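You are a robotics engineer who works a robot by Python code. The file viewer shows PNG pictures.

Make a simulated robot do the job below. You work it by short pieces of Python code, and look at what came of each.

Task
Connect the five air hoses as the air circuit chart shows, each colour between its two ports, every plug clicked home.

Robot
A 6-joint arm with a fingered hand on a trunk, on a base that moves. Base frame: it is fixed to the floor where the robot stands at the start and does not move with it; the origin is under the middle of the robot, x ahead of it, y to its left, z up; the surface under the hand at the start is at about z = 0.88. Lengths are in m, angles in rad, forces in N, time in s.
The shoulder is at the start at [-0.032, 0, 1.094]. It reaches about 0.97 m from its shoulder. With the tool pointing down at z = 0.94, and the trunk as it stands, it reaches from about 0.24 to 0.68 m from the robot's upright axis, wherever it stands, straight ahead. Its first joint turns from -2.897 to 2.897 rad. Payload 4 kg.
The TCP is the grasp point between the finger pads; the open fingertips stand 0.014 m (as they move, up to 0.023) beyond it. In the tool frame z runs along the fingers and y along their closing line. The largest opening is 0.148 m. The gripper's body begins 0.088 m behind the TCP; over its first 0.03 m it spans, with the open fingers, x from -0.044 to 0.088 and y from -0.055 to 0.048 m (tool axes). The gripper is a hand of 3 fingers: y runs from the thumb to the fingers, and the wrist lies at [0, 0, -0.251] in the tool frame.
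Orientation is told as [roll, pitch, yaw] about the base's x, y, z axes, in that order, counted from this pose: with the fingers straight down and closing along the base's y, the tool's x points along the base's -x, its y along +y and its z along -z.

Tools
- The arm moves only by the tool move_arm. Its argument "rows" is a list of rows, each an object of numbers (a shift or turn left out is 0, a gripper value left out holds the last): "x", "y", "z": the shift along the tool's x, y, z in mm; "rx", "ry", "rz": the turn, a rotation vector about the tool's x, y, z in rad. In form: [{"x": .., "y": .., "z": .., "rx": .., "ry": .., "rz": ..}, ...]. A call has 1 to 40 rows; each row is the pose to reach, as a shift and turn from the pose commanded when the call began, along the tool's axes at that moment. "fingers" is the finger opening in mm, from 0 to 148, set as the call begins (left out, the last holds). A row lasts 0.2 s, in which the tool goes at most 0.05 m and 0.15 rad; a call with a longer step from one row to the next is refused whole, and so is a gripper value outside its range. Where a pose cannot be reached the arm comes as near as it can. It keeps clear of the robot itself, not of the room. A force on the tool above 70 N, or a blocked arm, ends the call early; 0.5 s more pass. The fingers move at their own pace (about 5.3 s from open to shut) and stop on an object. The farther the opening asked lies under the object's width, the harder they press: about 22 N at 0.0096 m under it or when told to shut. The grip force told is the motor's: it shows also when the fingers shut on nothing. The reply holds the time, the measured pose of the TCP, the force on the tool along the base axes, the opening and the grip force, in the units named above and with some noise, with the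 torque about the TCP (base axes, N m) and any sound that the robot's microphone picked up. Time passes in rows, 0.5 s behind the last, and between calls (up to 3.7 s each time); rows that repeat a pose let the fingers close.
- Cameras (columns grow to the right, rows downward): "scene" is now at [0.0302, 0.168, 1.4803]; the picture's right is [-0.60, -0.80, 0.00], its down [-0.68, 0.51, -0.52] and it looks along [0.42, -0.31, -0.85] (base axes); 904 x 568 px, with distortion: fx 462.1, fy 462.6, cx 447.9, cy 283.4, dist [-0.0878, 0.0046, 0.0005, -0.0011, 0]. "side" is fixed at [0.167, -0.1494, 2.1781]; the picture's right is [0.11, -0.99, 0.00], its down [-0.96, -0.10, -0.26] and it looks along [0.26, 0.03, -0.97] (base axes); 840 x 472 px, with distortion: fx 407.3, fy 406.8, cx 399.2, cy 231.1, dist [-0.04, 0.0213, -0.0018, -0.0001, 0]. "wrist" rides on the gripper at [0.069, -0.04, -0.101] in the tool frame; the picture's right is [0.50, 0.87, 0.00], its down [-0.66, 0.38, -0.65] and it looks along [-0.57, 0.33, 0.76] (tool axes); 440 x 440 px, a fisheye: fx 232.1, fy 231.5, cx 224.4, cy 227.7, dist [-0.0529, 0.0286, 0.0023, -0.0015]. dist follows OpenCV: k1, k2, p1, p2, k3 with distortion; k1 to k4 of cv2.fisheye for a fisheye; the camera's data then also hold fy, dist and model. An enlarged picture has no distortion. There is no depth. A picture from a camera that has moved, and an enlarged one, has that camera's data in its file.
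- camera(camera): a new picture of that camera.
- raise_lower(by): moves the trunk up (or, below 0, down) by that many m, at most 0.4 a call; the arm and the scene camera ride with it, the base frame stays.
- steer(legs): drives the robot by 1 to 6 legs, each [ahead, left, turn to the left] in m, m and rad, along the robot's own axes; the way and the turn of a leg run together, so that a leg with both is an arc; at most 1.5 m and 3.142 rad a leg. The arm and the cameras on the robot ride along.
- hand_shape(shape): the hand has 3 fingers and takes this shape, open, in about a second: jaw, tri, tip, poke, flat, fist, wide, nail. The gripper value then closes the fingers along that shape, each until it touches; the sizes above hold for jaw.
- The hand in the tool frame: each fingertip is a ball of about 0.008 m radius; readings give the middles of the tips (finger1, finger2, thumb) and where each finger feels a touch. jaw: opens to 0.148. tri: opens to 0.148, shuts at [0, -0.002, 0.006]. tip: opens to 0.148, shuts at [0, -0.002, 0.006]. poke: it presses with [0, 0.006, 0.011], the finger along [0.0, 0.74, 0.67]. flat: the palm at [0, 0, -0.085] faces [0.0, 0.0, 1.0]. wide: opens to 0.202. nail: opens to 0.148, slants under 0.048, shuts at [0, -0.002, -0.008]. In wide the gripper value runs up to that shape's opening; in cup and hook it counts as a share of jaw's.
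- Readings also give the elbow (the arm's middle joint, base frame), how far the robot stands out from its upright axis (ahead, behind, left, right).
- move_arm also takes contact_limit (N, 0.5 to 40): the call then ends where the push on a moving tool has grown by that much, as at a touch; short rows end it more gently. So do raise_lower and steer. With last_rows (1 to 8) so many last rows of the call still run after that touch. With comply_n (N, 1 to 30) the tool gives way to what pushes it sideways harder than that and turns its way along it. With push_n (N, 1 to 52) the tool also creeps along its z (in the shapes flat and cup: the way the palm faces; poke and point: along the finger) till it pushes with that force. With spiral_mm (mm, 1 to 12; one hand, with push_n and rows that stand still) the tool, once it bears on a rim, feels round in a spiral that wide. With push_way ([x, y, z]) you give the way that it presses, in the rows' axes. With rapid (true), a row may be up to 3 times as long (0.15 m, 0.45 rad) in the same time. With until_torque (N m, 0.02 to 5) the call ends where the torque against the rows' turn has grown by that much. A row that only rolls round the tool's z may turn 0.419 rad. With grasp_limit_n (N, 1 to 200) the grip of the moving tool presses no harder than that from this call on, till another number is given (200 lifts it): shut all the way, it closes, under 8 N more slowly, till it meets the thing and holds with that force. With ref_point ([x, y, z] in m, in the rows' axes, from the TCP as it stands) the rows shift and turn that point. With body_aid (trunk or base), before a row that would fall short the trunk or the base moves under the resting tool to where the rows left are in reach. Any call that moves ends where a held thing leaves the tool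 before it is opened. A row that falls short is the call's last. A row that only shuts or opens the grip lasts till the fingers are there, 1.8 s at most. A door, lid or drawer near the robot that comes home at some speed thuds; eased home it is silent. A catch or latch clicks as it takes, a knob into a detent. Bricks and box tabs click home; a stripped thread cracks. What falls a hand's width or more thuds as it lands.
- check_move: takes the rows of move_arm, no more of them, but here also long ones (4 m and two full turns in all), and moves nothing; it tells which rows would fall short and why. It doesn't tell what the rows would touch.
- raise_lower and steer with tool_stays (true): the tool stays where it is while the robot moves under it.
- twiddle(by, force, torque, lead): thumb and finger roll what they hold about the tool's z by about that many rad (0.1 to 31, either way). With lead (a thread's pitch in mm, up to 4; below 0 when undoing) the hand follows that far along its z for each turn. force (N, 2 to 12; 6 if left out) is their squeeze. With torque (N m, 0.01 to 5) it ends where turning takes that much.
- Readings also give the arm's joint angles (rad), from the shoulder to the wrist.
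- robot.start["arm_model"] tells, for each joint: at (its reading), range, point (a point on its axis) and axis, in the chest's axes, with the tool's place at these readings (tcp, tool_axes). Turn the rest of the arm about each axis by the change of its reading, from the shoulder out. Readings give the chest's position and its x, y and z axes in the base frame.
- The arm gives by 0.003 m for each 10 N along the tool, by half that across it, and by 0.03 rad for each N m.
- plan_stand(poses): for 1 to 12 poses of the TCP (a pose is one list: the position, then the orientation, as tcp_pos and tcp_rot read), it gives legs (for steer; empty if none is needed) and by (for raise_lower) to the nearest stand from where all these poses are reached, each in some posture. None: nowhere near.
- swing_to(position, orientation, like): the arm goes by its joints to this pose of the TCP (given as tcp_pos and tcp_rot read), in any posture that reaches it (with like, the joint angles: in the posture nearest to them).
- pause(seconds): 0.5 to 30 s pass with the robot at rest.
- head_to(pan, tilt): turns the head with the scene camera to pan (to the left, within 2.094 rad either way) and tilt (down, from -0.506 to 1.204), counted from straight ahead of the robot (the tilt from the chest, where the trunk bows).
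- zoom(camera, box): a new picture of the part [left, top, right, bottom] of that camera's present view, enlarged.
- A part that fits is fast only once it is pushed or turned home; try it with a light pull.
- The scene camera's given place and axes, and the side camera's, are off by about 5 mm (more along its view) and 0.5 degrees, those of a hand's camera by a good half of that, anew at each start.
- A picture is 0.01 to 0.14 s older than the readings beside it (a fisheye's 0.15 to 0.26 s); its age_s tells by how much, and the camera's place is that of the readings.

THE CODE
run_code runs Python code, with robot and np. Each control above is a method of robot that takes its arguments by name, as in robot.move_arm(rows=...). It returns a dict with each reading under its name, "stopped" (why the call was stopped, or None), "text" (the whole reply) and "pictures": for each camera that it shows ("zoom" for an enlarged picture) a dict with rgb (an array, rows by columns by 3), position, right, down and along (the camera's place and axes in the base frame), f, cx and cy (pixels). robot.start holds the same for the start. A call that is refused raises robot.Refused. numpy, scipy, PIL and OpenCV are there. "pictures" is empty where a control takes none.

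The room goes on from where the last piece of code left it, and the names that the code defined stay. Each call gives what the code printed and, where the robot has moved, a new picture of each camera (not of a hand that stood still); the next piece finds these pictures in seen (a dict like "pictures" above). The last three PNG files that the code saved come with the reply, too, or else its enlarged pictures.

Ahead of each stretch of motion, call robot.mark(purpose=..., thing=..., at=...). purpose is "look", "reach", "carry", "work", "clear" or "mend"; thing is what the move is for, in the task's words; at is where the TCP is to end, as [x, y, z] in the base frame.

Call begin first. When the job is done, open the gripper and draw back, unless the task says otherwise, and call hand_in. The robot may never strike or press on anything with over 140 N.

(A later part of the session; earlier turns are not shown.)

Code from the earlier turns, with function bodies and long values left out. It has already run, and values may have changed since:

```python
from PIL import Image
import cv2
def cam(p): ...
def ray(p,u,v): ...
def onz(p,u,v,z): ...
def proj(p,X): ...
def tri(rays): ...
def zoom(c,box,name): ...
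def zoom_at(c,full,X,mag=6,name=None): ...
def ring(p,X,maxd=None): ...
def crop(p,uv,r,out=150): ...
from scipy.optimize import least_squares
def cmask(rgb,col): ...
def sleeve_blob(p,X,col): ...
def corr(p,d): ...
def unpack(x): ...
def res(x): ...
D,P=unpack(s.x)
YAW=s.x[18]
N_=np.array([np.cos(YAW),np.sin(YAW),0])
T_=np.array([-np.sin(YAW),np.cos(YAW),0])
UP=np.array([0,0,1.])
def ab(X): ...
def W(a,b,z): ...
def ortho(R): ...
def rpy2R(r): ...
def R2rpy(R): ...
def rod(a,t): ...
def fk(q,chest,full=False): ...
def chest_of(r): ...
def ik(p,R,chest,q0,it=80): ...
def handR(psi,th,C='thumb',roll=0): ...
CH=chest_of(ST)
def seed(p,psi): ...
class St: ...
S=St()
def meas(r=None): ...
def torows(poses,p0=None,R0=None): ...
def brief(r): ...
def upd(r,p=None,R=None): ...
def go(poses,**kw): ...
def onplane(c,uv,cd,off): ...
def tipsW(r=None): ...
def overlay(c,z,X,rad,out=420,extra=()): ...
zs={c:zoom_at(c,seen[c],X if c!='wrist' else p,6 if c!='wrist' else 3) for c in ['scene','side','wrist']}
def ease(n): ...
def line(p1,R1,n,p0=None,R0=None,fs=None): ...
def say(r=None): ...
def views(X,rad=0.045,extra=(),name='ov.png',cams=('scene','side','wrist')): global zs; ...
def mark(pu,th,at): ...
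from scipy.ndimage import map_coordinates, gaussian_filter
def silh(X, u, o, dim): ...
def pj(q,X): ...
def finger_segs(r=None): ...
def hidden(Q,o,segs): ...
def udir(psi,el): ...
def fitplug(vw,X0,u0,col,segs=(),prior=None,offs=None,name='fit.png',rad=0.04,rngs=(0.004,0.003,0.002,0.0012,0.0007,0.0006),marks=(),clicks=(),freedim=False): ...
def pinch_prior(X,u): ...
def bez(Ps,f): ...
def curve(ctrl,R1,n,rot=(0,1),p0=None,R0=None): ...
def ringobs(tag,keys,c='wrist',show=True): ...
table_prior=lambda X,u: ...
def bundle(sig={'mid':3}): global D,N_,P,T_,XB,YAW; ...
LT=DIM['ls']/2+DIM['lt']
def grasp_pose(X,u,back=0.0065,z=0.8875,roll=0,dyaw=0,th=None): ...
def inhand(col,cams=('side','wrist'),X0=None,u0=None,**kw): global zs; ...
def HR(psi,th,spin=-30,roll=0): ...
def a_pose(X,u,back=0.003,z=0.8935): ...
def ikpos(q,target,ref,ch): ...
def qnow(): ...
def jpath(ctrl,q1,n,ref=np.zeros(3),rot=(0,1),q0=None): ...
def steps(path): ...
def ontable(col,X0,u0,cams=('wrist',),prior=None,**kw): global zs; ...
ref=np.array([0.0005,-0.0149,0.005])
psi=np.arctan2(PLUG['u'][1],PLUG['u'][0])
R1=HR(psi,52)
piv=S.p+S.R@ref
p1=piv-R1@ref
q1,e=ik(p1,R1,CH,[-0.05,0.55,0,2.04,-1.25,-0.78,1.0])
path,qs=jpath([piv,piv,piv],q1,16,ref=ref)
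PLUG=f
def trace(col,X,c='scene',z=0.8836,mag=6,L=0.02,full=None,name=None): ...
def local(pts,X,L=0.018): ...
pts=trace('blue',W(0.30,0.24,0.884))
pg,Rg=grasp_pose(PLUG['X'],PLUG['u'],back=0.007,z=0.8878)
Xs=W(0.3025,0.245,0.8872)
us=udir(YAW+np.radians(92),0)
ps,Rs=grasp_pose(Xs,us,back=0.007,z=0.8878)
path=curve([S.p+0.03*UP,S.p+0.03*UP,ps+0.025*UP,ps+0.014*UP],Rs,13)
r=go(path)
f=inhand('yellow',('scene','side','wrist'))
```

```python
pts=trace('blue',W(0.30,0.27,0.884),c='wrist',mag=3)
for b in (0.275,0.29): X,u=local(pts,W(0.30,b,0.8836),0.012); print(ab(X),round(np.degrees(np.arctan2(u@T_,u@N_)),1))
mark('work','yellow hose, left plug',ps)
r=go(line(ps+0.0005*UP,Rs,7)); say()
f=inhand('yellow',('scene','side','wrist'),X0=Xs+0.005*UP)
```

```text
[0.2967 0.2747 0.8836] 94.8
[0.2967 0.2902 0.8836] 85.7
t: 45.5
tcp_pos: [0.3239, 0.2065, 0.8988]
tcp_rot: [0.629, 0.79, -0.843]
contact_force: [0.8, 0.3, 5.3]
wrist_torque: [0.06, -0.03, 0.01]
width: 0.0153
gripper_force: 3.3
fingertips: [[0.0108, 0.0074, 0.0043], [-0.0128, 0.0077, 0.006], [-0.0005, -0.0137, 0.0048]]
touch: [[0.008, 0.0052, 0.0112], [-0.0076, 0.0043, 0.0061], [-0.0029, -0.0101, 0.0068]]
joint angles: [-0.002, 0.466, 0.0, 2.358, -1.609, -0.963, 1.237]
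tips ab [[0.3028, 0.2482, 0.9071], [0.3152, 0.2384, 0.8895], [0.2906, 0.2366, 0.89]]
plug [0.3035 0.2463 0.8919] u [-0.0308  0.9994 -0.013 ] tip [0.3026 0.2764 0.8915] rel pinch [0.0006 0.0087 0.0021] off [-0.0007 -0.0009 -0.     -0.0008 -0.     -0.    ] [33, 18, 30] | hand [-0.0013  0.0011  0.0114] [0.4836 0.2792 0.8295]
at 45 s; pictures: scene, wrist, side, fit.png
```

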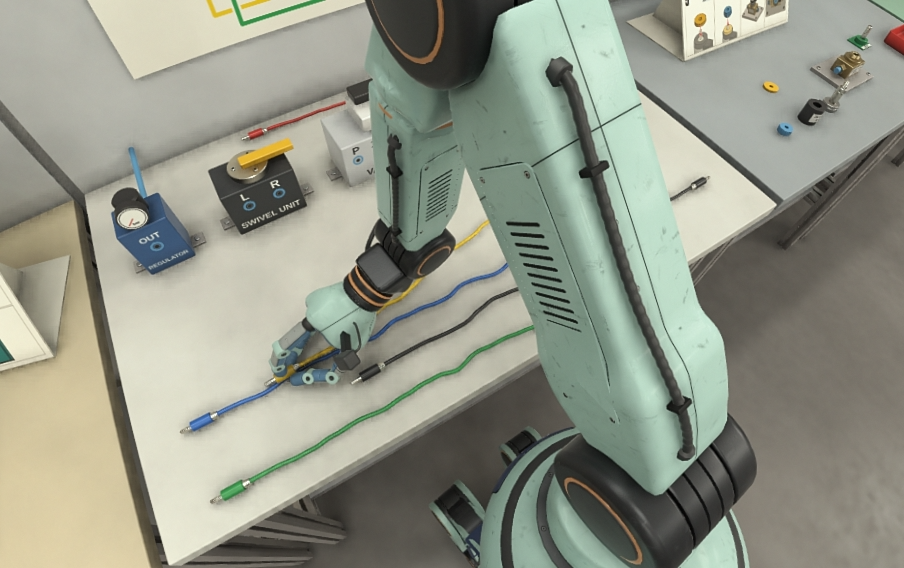

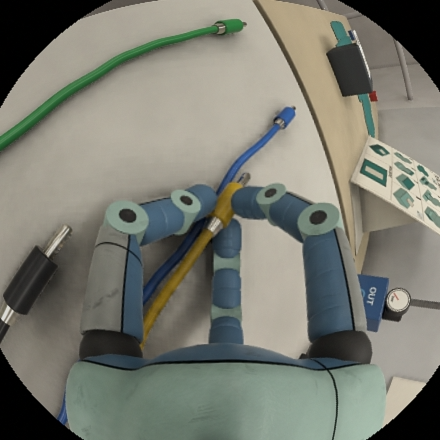

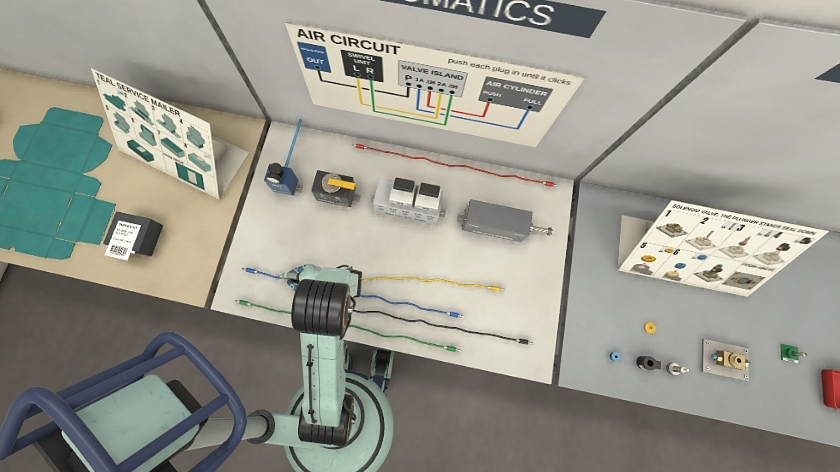

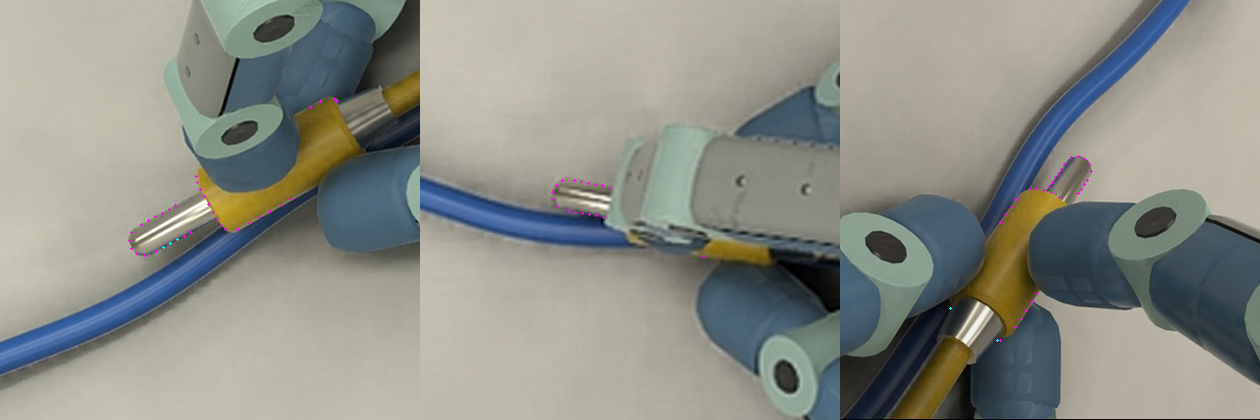

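```python
r=go(line(S.p-0.003*UP,Rs,3)); say()
f=inhand('yellow',('scene','wrist'),X0=f['X'],name=None)
r=go([(S.p,S.R)],fingers=0,grasp_limit_n=12); say()
f=inhand('yellow',('scene','wrist'),X0=f['X'],name='fit0.png')
mark('carry','yellow hose, left plug',P['L']-0.06*N_+0.01*UP)
r=go(line(S.p+0.03*UP,Rs,6)); say()
f=inhand('yellow',('scene','side','wrist'))
```

```text
t: 46.4
tcp_pos: [0.3251, 0.2061, 0.8968]
tcp_rot: [0.63, 0.792, -0.844]
contact_force: [0.5, -1.7, 10.7]
wrist_torque: [0.09, 0.01, -0.02]
width: 0.0152
gripper_force: 3.0
fingertips: [[0.0102, 0.0084, 0.0039], [-0.0132, 0.0094, 0.0062], [-0.0001, -0.0137, 0.0053]]
touch: [[0.009, 0.0067, 0.0123], [-0.0098, 0.005, 0.0052], [-0.0044, -0.0104, 0.01]]
joint angles: [0.0, 0.471, 0.0, 2.358, -1.607, -0.965, 1.234]
tips ab [[0.3052, 0.2476, 0.9053], [0.3181, 0.2386, 0.8878], [0.2916, 0.237, 0.8881]]
plug [0.3044 0.2469 0.8918] u [-0.0781  0.9969 -0.0085] tip [0.302  0.2769 0.8915] rel pinch [-0.0005  0.0091  0.0039] off [ 0.0005 -0.001   0.     -0.    ] [36, 33] | hand [0.0007 0.0019 0.0111] [0.5095 0.2375 0.827 ]
t: 46.9
tcp_pos: [0.3256, 0.2061, 0.8965]
tcp_rot: [0.63, 0.792, -0.844]
contact_force: [2.0, -1.4, 9.1]
mean force: [1.3, -2.1, 10.22]
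wrist_torque: [0.16, -0.01, -0.03]
width: 0.0152
gripper_force: 12.4
fingertips: [[0.0107, 0.0073, 0.0042], [-0.011, 0.0085, 0.0045], [0.0, -0.0114, 0.0035]]
touch: [[0.008, 0.0066, 0.0117], [-0.0071, 0.0052, 0.0052], [-0.0017, -0.0076, 0.0042]]
joint angles: [0.0, 0.471, 0.0, 2.356, -1.606, -0.965, 1.232]
tips ab [[0.3045, 0.2478, 0.9048], [0.3167, 0.238, 0.8896], [0.294, 0.2363, 0.8898]]
plug [0.3046 0.247  0.8909] u [-0.0736  0.9951 -0.0655] tip [0.3024 0.2769 0.8889] rel pinch [-0.0008  0.0098  0.0012] off [ 0.0005 -0.0016  0.     -0.0001] [31, 29] | hand [0.0004 0.0014 0.0114] [0.4658 0.2171 0.8578]
t: 48.7
tcp_pos: [0.3249, 0.2075, 0.9252]
tcp_rot: [0.625, 0.787, -0.845]
contact_force: [-0.6, -0.4, -0.1]
wrist_torque: [0.02, 0.01, 0.0]
width: 0.0143
gripper_force: 8.9
fingertips: [[0.0106, 0.005, 0.004], [-0.0113, 0.0075, 0.006], [-0.0005, -0.0137, 0.0054]]
touch: [[0.0063, 0.003, 0.0082], [-0.0073, 0.0044, 0.0051], [-0.0019, -0.007, 0.0043]]
joint angles: [-0.007, 0.384, 0.0, 2.367, -1.656, -0.962, 1.328]
tips ab [[0.3017, 0.2482, 0.9325], [0.3152, 0.2401, 0.9169], [0.2915, 0.2382, 0.9161]]
plug [0.3033 0.2477 0.9164] u [-0.0736  0.9903 -0.1181] tip [0.3011 0.2775 0.9129] rel pinch [ 0.      0.0086 -0.    ] off [-0.0004 -0.001   0.0001 -0.0008 -0.     -0.    ] [34, 16, 29] | hand [-0.0018 -0.0004  0.0127] [0.4295 0.1987 0.8809]
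at 49 s; pictures: scene, wrist, side, fit0.png, fit.png
```

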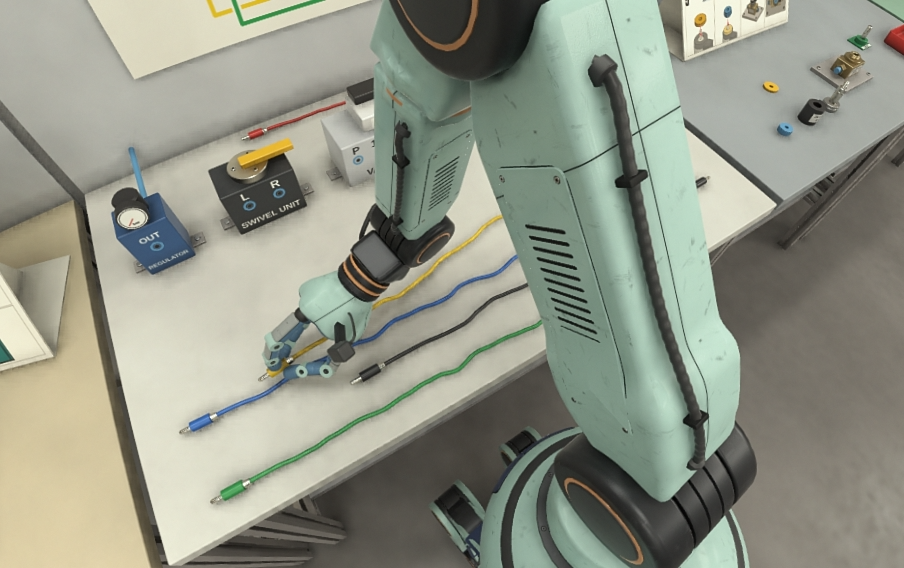

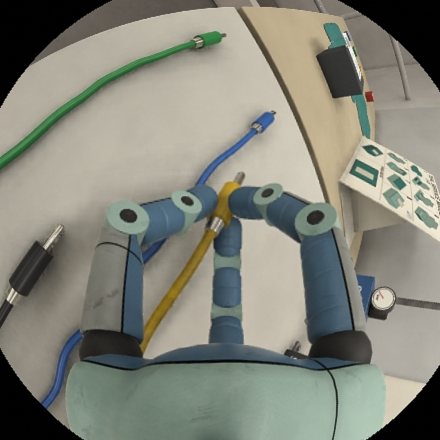

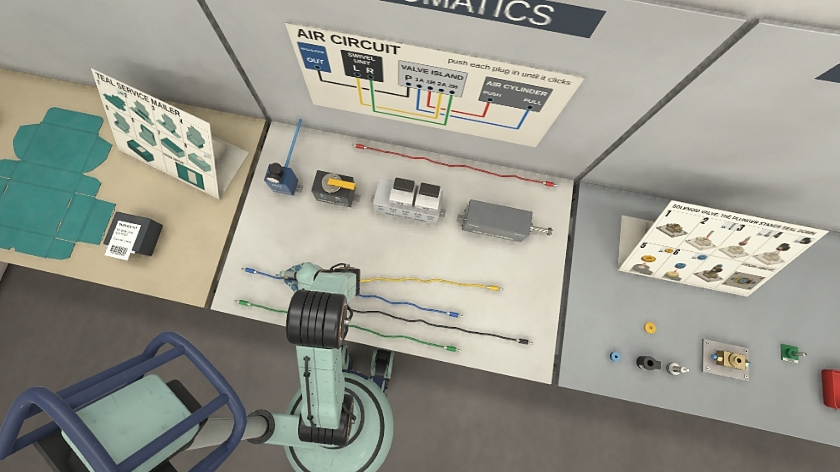

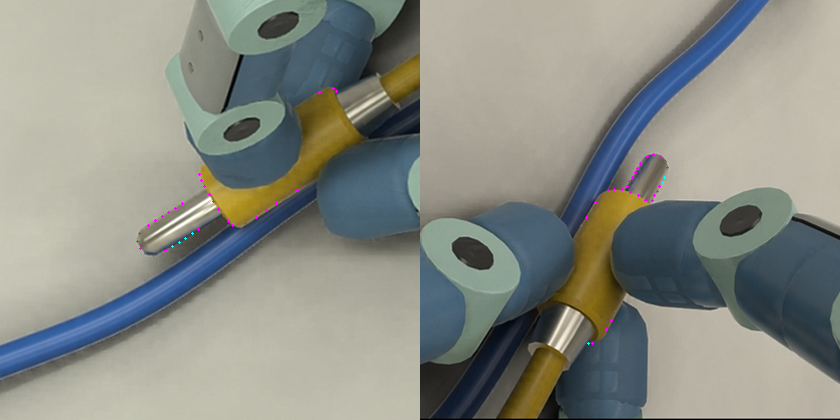

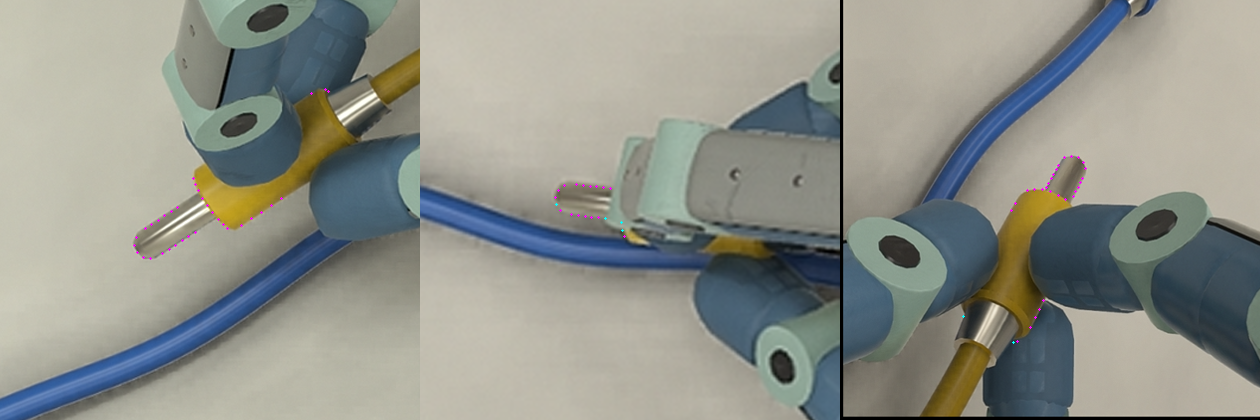

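```python
def aligned(R,uh,target):
    u=R@uh; ax=np.cross(u,target); a=np.arctan2(np.linalg.norm(ax),u@target)
    return rod(ax/np.linalg.norm(ax),a)@R
Ri=aligned(HR(YAW,58,0),S.uh,N_); pe=P['L']-0.02*N_-Ri@(S.Xh+LT*S.uh)
path=curve([W(0.33,0.26,0.94),W(0.44,0.21,0.943),pe],Ri,20,rot=(0,0.95)); print(steps(path))
r=go(path[:11]); say()
f=inhand('yellow',('side','wrist'),name='fit0.png')
if not r['stopped'] and r['gripper_force']>5:
    r=go(path[11:]); say()
    f=inhand('yellow',('side','wrist'),marks=[P['L']])
```

```text
(np.float64(0.01946172235640271), 0.13028387363148866)
t: 50.8
tcp_pos: [0.3776, 0.2034, 0.9333]
tcp_rot: [0.676, 0.799, -1.394]
contact_force: [0.3, -0.5, -0.3]
wrist_torque: [-0.01, 0.01, 0.02]
width: 0.0139
gripper_force: 8.4
fingertips: [[0.0106, 0.005, 0.004], [-0.0113, 0.0075, 0.006], [0.0005, -0.0128, 0.0056]]
touch: [[0.0059, 0.0028, 0.0076], [-0.0065, 0.0044, 0.0047], [-0.0026, -0.0084, 0.0058]]
joint angles: [-0.138, 0.318, 0.0, 2.557, -0.817, -0.904, 1.101]
out of reach, approached as far as the arm can: row 8 (row 8: joint 3 at its end (1 is at the shoulder); short by 0.004 m and 0.035 rad)
tips ab [[0.3601, 0.2482, 0.9409], [0.3673, 0.2344, 0.9252], [0.3472, 0.2465, 0.925]]
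plug [0.3615 0.2474 0.9266] u [ 0.4766  0.8742 -0.0931] tip [0.3758 0.2738 0.9238] rel pinch [0.0043 0.007  0.0014] off [-0.0002  0.0001  0.      0.    ] [17, 28] | hand [-0.0005  0.0002  0.0119] [0.4299 0.183  0.8842]
t: 53.3
tcp_pos: [0.4854, 0.2082, 0.9319]
tcp_rot: [0.733, 0.837, -1.988]
contact_force: [0.5, 0.1, -0.9]
wrist_torque: [0.0, 0.01, 0.02]
width: 0.0135
gripper_force: 8.0
fingertips: [[0.0106, 0.005, 0.004], [-0.0113, 0.0075, 0.006], [0.0005, -0.0128, 0.0056]]
touch: [[0.005, 0.0026, 0.007], [-0.008, 0.0043, 0.0048], [-0.0018, -0.008, 0.005]]
joint angles: [-0.45, 0.428, 0.0, 2.363, 0.244, -0.859, 0.892]
tips ab [[0.4709, 0.2591, 0.94], [0.4693, 0.2441, 0.9239], [0.4603, 0.2658, 0.9237]]
plug [0.4725 0.2574 0.9276] u [ 0.9035  0.4264 -0.0435] tip [0.4997 0.2702 0.9262] rel pinch [0.0077 0.0025 0.0037] off [-0.0002 -0.0015  0.      0.0001] [27, 27] | hand [0.0006 0.0015 0.011 ] [0.4287 0.1765 0.886 ]
at 54 s; pictures: scene, wrist, side, fit0.png, fit.png
```

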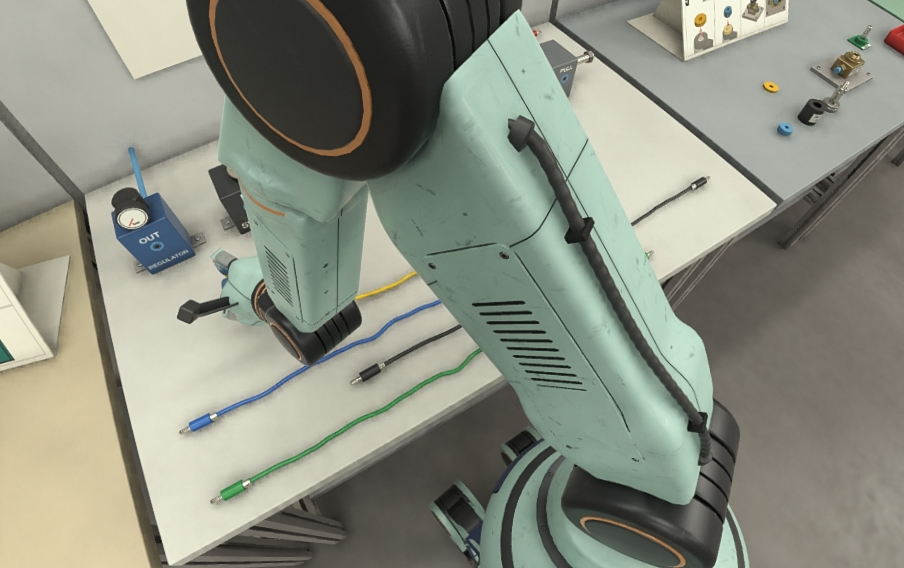

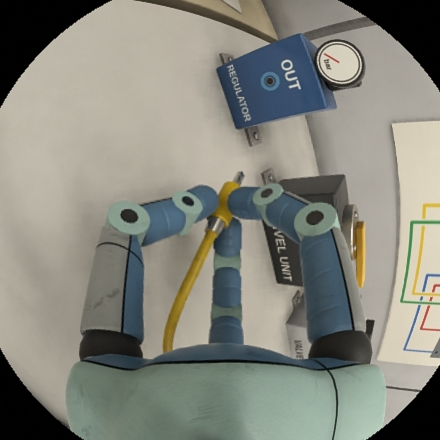

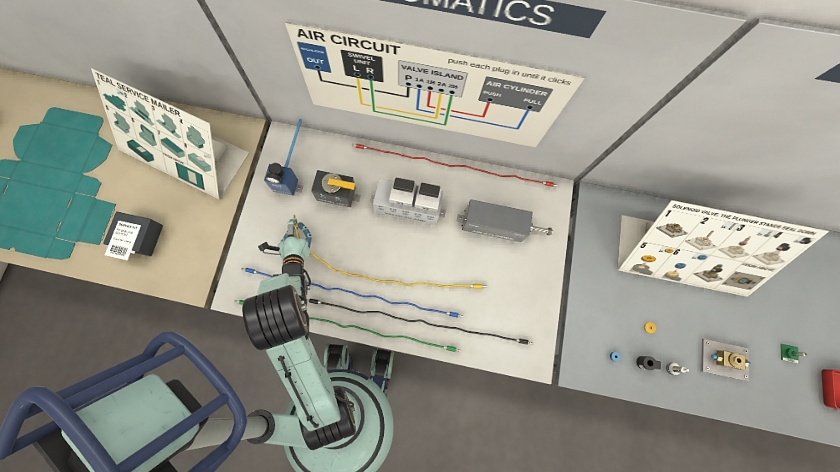

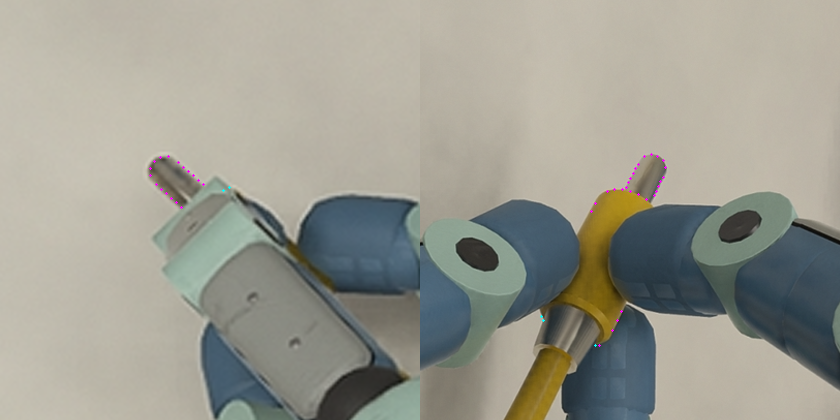

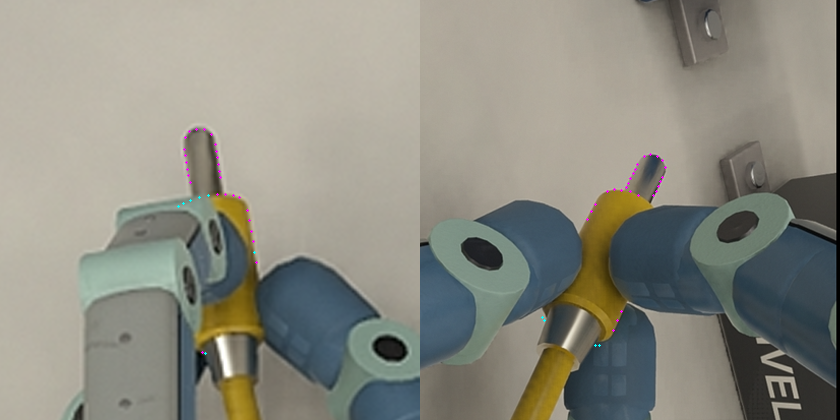

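```python
def upd(r,p=None,R=None):
    S.r=r; S.log.append({k:v for k,v in r.items() if k!='pictures'})
    r['short']='out of reach' in r['text']
    if p is None or r['stopped'] or r['short']: S.p,S.R=meas(r)
    else: S.p,S.R=np.array(p),np.array(R)
    return r
class Halt(Exception): pass
def go(poses,ok_stop=False,check=True,**kw):
    rows=torows(poses)
    if check and len(poses)>3:
        t=robot.check_move(rows=rows)['text']
        if not t.startswith('every row is in reach'): raise Halt('not moved: '+t)
    r=robot.move_arm(rows=rows,**kw)
    upd(r,*poses[-1]) if not any(k in kw for k in('push_n','comply_n')) else upd(r)
    if (r['stopped'] or r['short']) and not ok_stop:
        say(); raise Halt('stopped')
    return r
S.p,S.R=meas()
Ri=aligned(HR(YAW,58,0),S.uh,N_); pe=P['L']-0.012*N_-Ri@(S.Xh+LT*S.uh)
path=curve([pe-0.035*N_,pe],Ri,10,rot=(0,0.9)); print(steps(path))
r=go(path); say()
o5=ringobs('preL',['L'])
f=inhand('yellow',('side','wrist'),marks=[P['L']])
```

```text
(np.float64(0.014255790930751208), 0.07365268663692949)
t: 56.0
tcp_pos: [0.5395, 0.1404, 0.9415]
tcp_rot: [0.777, 0.877, -2.395]
contact_force: [-0.3, -0.1, -0.5]
wrist_torque: [0.03, 0.01, 0.04]
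width: 0.0135
gripper_force: 8.6
fingertips: [[0.0094, 0.0043, 0.0035], [-0.0113, 0.0075, 0.006], [0.0005, -0.0128, 0.0056]]
touch: [[0.0048, 0.0036, 0.0065], [-0.0081, 0.0033, 0.0056], [-0.0013, -0.0085, 0.0053]]
joint angles: [-0.464, 0.49, 0.0, 2.199, 0.773, -0.902, 0.742]
tips ab [[0.531, 0.193, 0.9491], [0.525, 0.1802, 0.9334], [0.5261, 0.2036, 0.9336]]
plug [0.5346 0.1915 0.9363] u [ 0.9999 -0.013   0.0015] tip [0.5647 0.1911 0.9363] rel pinch [ 0.0091 -0.0004  0.0028] off [-0.0003 -0.0008  0.      0.    ] [33, 26] | hand [0.0004 0.0005 0.0126] [0.4196 0.1872 0.8882]
at 56 s; pictures: scene, wrist, side, rings.png, fit.png
```

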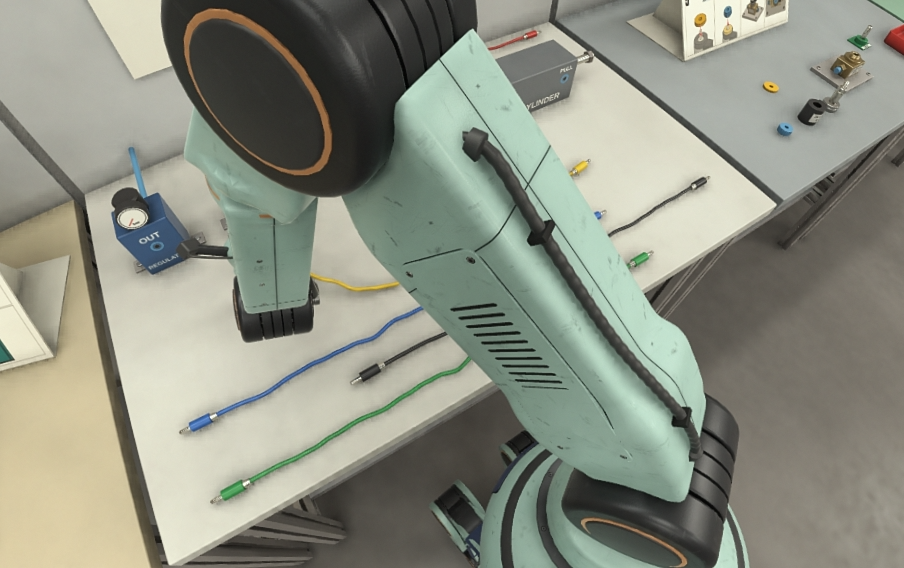

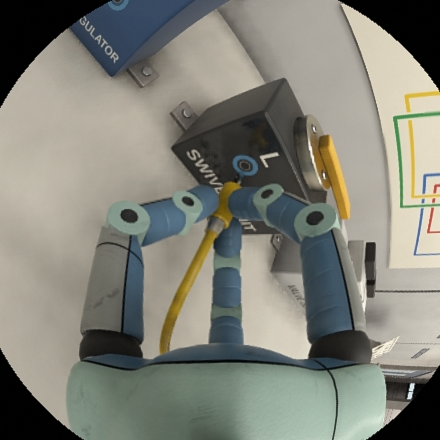

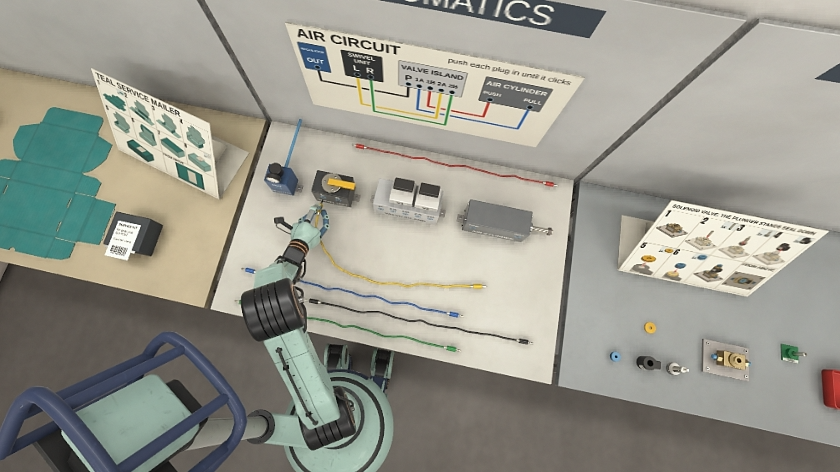

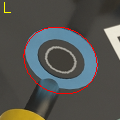

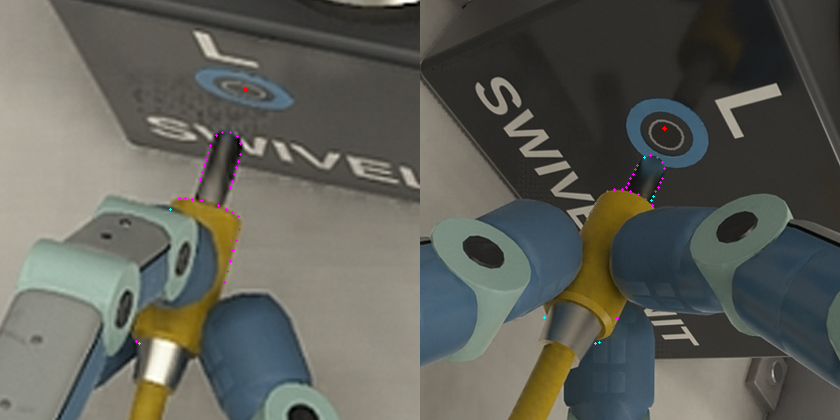

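```python
RR=0.0096
def portfit(q,Xp,segs=(),plug=None):
    lab=cv2.cvtColor(q['rgb'],cv2.COLOR_RGB2LAB).astype(float)
    # cyan-blue of the ring against grey, black or the regulator's deeper blue
    rgb=q['rgb'].astype(float); ch=gaussian_filter(rgb[...,1]-rgb[...,0],1.0)
    sc=q['f']/((Xp-q['position'])@q['along']); an=np.linspace(0,2*np.pi,60,endpoint=False)
    dirs=np.outer(np.cos(an),T_)+np.outer(np.sin(an),UP); Q=Xp+RR*dirs
    vis=np.array([not hidden(x,q['position'],segs) for x in Q])
    uv=pj(q,Q); ui=pj(q,Xp+0.8*RR*dirs); uo=pj(q,Xp+1.25*RR*dirs); uc=pj(q,Xp+0.3*RR*dirs)
    smp=lambda p_: map_coordinates(ch,[p_[...,1],p_[...,0]],order=1,mode='nearest')
    g=np.linspace(-0.007,0.007,29)*sc; O=np.stack(np.meshgrid(g,g),-1).reshape(-1,1,2)
    score=(smp(ui[vis]+O)-0.6*smp(uo[vis]+O)-0.4*smp(uc[vis]+O)).sum(1); off=O[np.argmax(score),0]
    tg=np.roll(uv,-1,0)-np.roll(uv,1,0); n2=np.c_[tg[:,1],-tg[:,0]]; n2/=np.linalg.norm(n2,axis=1)[:,None]; n2*=np.sign(np.sum(n2*(uv-ui),1))[:,None]
    x=np.r_[off,0]
    for rg in (0.001,0.0006):
        ts=np.linspace(-rg,rg,25)*sc; pts=(uv+x[:2])[:,None]+ts[None,:,None]*n2[:,None]
        gr=-np.gradient(smp(pts),ts,axis=1); k=gr.argmax(1); gm=gr.max(1); ok=vis&(k>0)&(k<24)&(gm>0.4*np.median(gm[vis]))
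        e=pts[np.arange(60),k]
        x=least_squares(lambda x:(np.sum((e-uv-x[:2])*n2,1)-x[2])[ok]/sc/0.00015,x,loss='cauchy').x
    q2=dict(q); q2['cx']=q['cx']+x[0]; q2['cy']=q['cy']+x[1]
    return q2,x/sc,int(ok.sum())
def atport(col,port,cams=('side','wrist'),retake=True,**kw):
    global zs
    p,R=meas(); X0=p+R@S.Xh; u0=R@S.uh
    if retake:
        zs={}
        for c in cams:
            fl=robot.camera(camera=c)['pictures'][c]; zs[c]=zoom_at(c,fl,X0+0.016*u0,6 if c!='wrist' else 4)
    vw=[]
    for c in zs:
        q,o,n=portfit(corr(zs[c],D[c]),P[port],finger_segs()); print(c,'ring offset mm',np.round(o*1000,2),n); vw.append(q)
    f=fitplug(vw,X0,u0,col,finger_segs(),None,offs=[0.0001]*len(vw),marks=[P[port]],rad=0.033,**kw)
    print('tip-port mm',np.round(ab(f['tip']-P[port])*1000,1),'u',ab(f['u']),'sd',f['sd'],f['n'],'off',f['off']); f['vw']=vw
    return f
f=atport('yellow','L')
```

```text
side ring offset mm [-0.37 -0.24  0.13] 53
wrist ring offset mm [ 0.56  1.26 -0.08] 55
tip-port mm [-9.5  0.1  0.9] u [ 0.9998 -0.0136  0.0119] sd [0.0001 0.0001 0.0003 0.005  0.0091] [31, 26] off [ 0.0001  0.0001  0.     -0.0001]
at 56 s; pictures: fit.png
```

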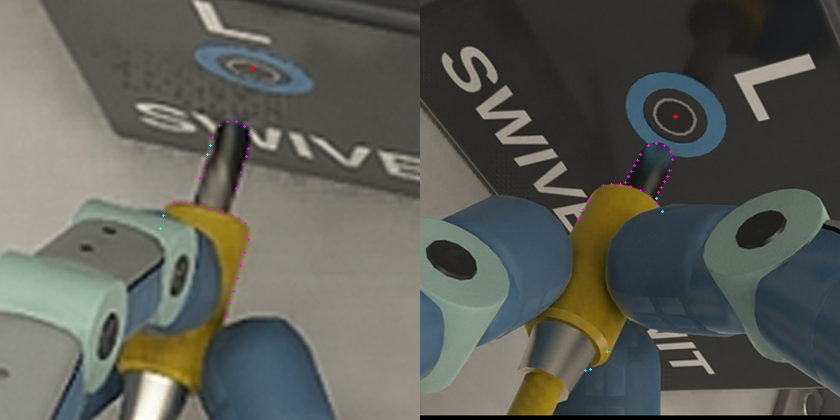

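```python
d=ab(f['tip']-P['L']); p0=S.p-d[1]*T_-d[2]*UP; pface=p0-d[0]*N_
mark('work','yellow hose plug into port L',pface+0.0164*N_)
r=go([(pface+N_*x,S.R) for x in (-0.007,-0.004,-0.002,0,0.002,0.004,0.006,0.008,0.010,0.012,0.014,0.016,0.017)],contact_limit=6,ok_stop=True); say()
print('depth by TCP',(meas()[0]-pface)@N_)
f=atport('yellow','L')
```

```text
t: 59.1
tcp_pos: [0.5623, 0.1395, 0.9406]
tcp_rot: [0.778, 0.879, -2.396]
contact_force: [-1.9, -1.0, 0.4]
wrist_torque: [0.0, -0.05, 0.04]
width: 0.0149
gripper_force: 11.8
fingertips: [[0.0094, 0.0043, 0.0035], [-0.0113, 0.0075, 0.006], [0.0002, -0.013, 0.0045]]
touch: [[0.0057, 0.0042, 0.009], [-0.0077, 0.0034, 0.0056], [-0.0023, -0.0086, 0.0035]]
joint angles: [-0.436, 0.513, 0.0, 2.138, 0.763, -0.867, 0.719]
stopped in row 13: the force on the tool changed by as much as was asked; the commanded pose now lies on the row's line, as far along as the tool got
tips ab [[0.5538, 0.1943, 0.9482], [0.5478, 0.1815, 0.9325], [0.5478, 0.2051, 0.9329]]
depth by TCP 0.013491344750416275
side ring offset mm [-0.24 -0.26  0.23] 54
wrist ring offset mm [-0.05  0.91 -0.1 ] 32
tip-port mm [11.1 -0.1 -1.3] u [ 0.9981 -0.0102 -0.0614] sd [0.0001 0.0001 0.0002 0.0077 0.0088] [24, 17] off [ 0.  0.  0. -0.]
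at 59 s; pictures: scene, wrist, side, fit.png
```

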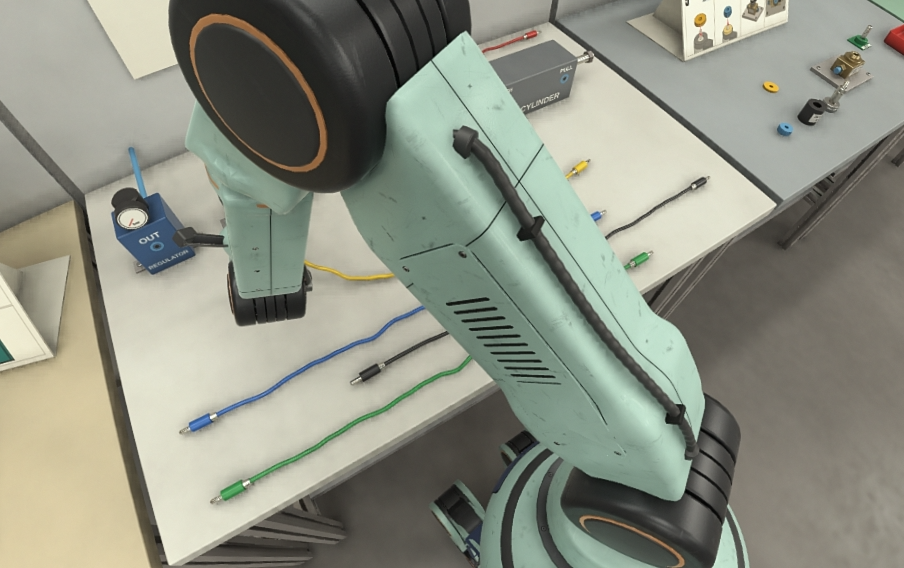

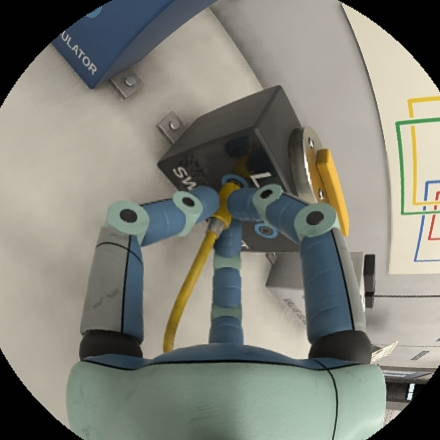

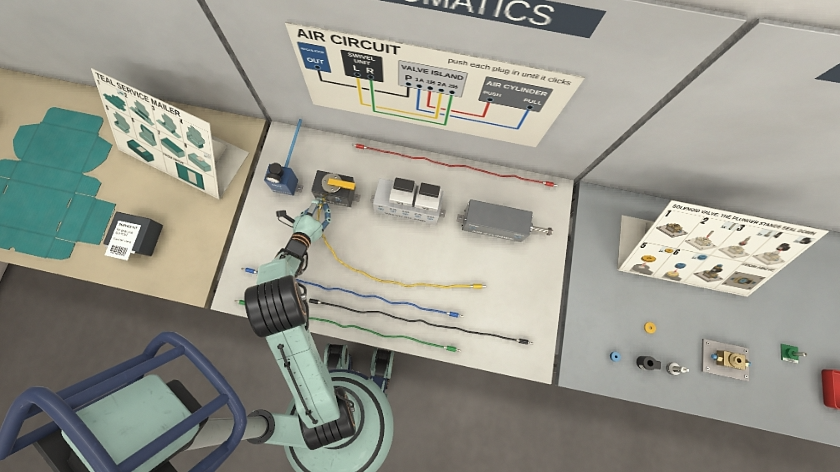

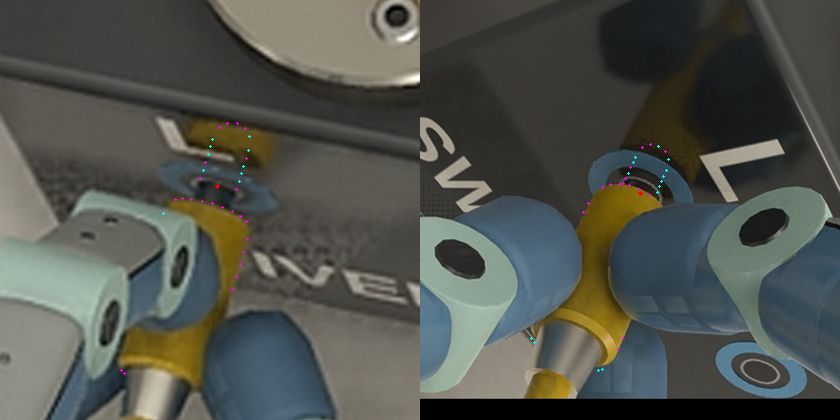

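```python
S.R=Ri; S.p=pface+N_*((S.p-pface)@N_)
r=go([(S.p+N_*x,S.R) for x in (0.001,0.003,0.005,0.007,0.009,0.010)],contact_limit=25,grasp_limit_n=20,ok_stop=True); say()
print('depth by TCP',(meas()[0]-pface)@N_)
f=atport('yellow','L')
```

```text
t: 60.9
tcp_pos: [0.5671, 0.1382, 0.9412]
tcp_rot: [0.768, 0.877, -2.402]
contact_force: [-12.2, 0.3, 1.5]
wrist_torque: [-0.01, -0.09, -0.01]
width: 0.0149
gripper_force: 19.3
fingertips: [[0.0077, 0.0056, 0.0024], [-0.0113, 0.0075, 0.006], [-0.0004, -0.012, 0.0043]]
touch: [[0.0051, 0.0038, 0.0103], [-0.008, 0.0036, 0.005], [-0.0022, -0.0073, 0.0038]]
joint angles: [-0.428, 0.515, 0.0, 2.119, 0.763, -0.845, 0.71]
heard: snap
tips ab [[0.5573, 0.1916, 0.9485], [0.5527, 0.1807, 0.9331], [0.5524, 0.2031, 0.9336]]
depth by TCP 0.018395475094429715
side ring offset mm [ 0.14 -0.43 -0.01] 35
wrist ring offset mm [0.23 0.85 0.02] 30
tip-port mm [14.6 -0.5 -1.7] u [ 0.9968 -0.0259 -0.0762] sd [0.0001 0.0001 0.0002 0.0069 0.009 ] [22, 17] off [-0.     -0.0001 -0.      0.0001]
at 61 s; pictures: scene, wrist, side, fit.png
```

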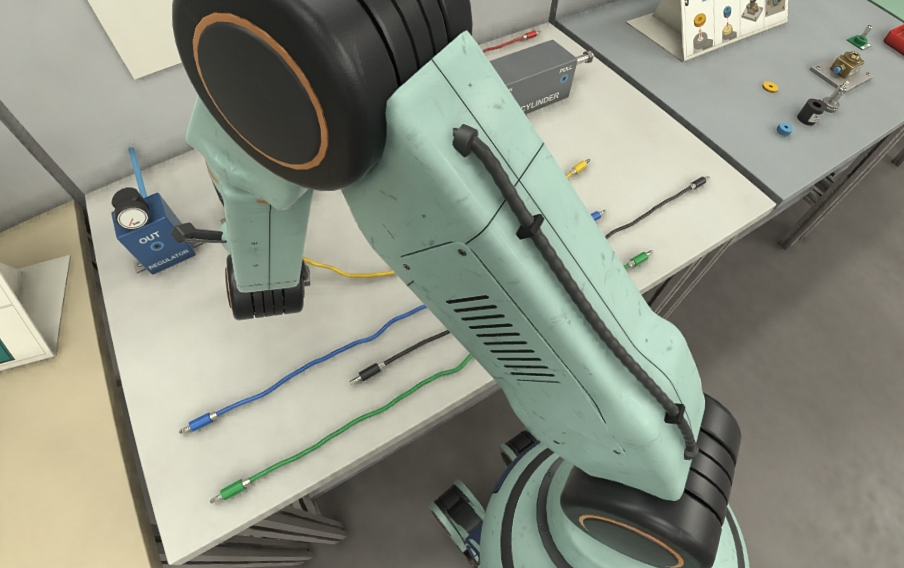

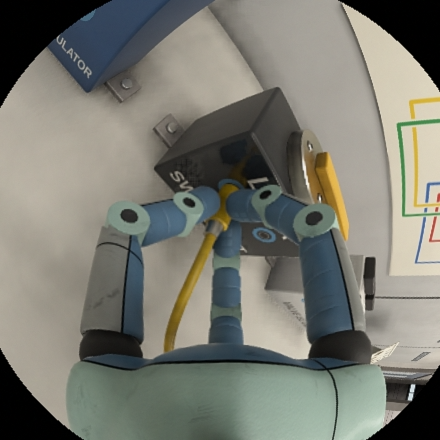

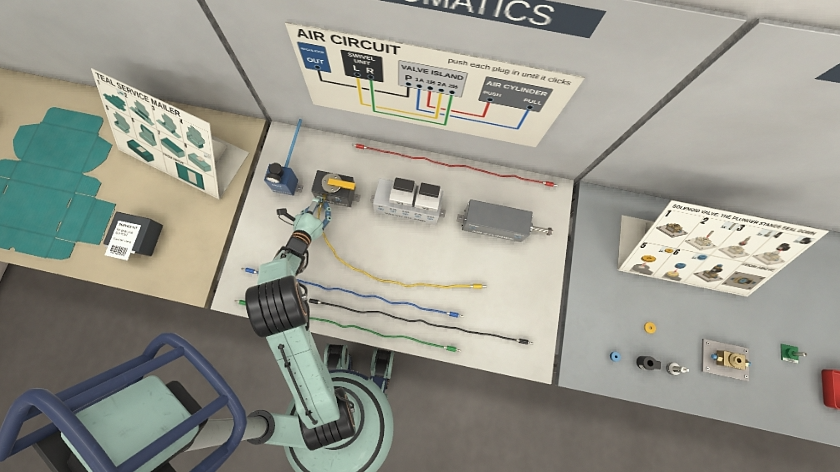

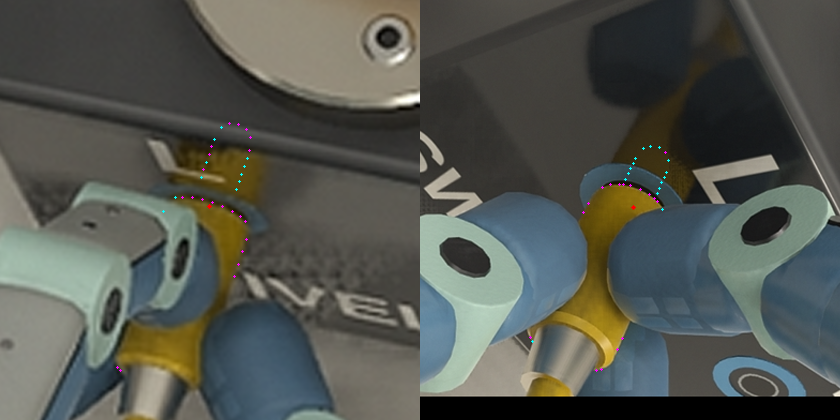

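```python
r=go([(S.p-N_*x,S.R) for x in (0.005,0.009,0.011)],ok_stop=True); say()
print('depth by TCP',(meas()[0]-pface)@N_)
f=atport('yellow','L')
zoom('side',[260,170,560,380],'hose')
```

```text
t: 62.0
tcp_pos: [0.5658, 0.1383, 0.9411]
tcp_rot: [0.772, 0.881, -2.4]
contact_force: [8.4, -1.7, 1.3]
wrist_torque: [-0.04, -0.14, 0.0]
width: 0.0135
gripper_force: 20.0
fingertips: [[0.0089, 0.0047, 0.0046], [-0.0104, 0.0092, 0.0066], [-0.0004, -0.012, 0.0043]]
touch: [[0.0063, 0.0042, 0.0101], [-0.0066, 0.0052, 0.0058], [-0.0009, -0.0071, 0.0037]]
joint angles: [-0.433, 0.515, 0.0, 2.131, 0.759, -0.862, 0.724]
tips ab [[0.5582, 0.1928, 0.948], [0.5526, 0.1796, 0.9342], [0.5511, 0.2031, 0.9335]]
depth by TCP 0.01709192721584391
side ring offset mm [ 0.18 -0.36 -0.01] 37
wrist ring offset mm [1.72 2.46 0.02] 29
tip-port mm [14.8 -0.3 -1.4] u [ 0.9971 -0.0176 -0.0737] sd [0.0001 0.0001 0.0002 0.0063 0.008 ] [24, 16] off [ 0.      0.0001  0.     -0.0001]
at 62 s; pictures: scene, wrist, side, fit.png, hose.png
```

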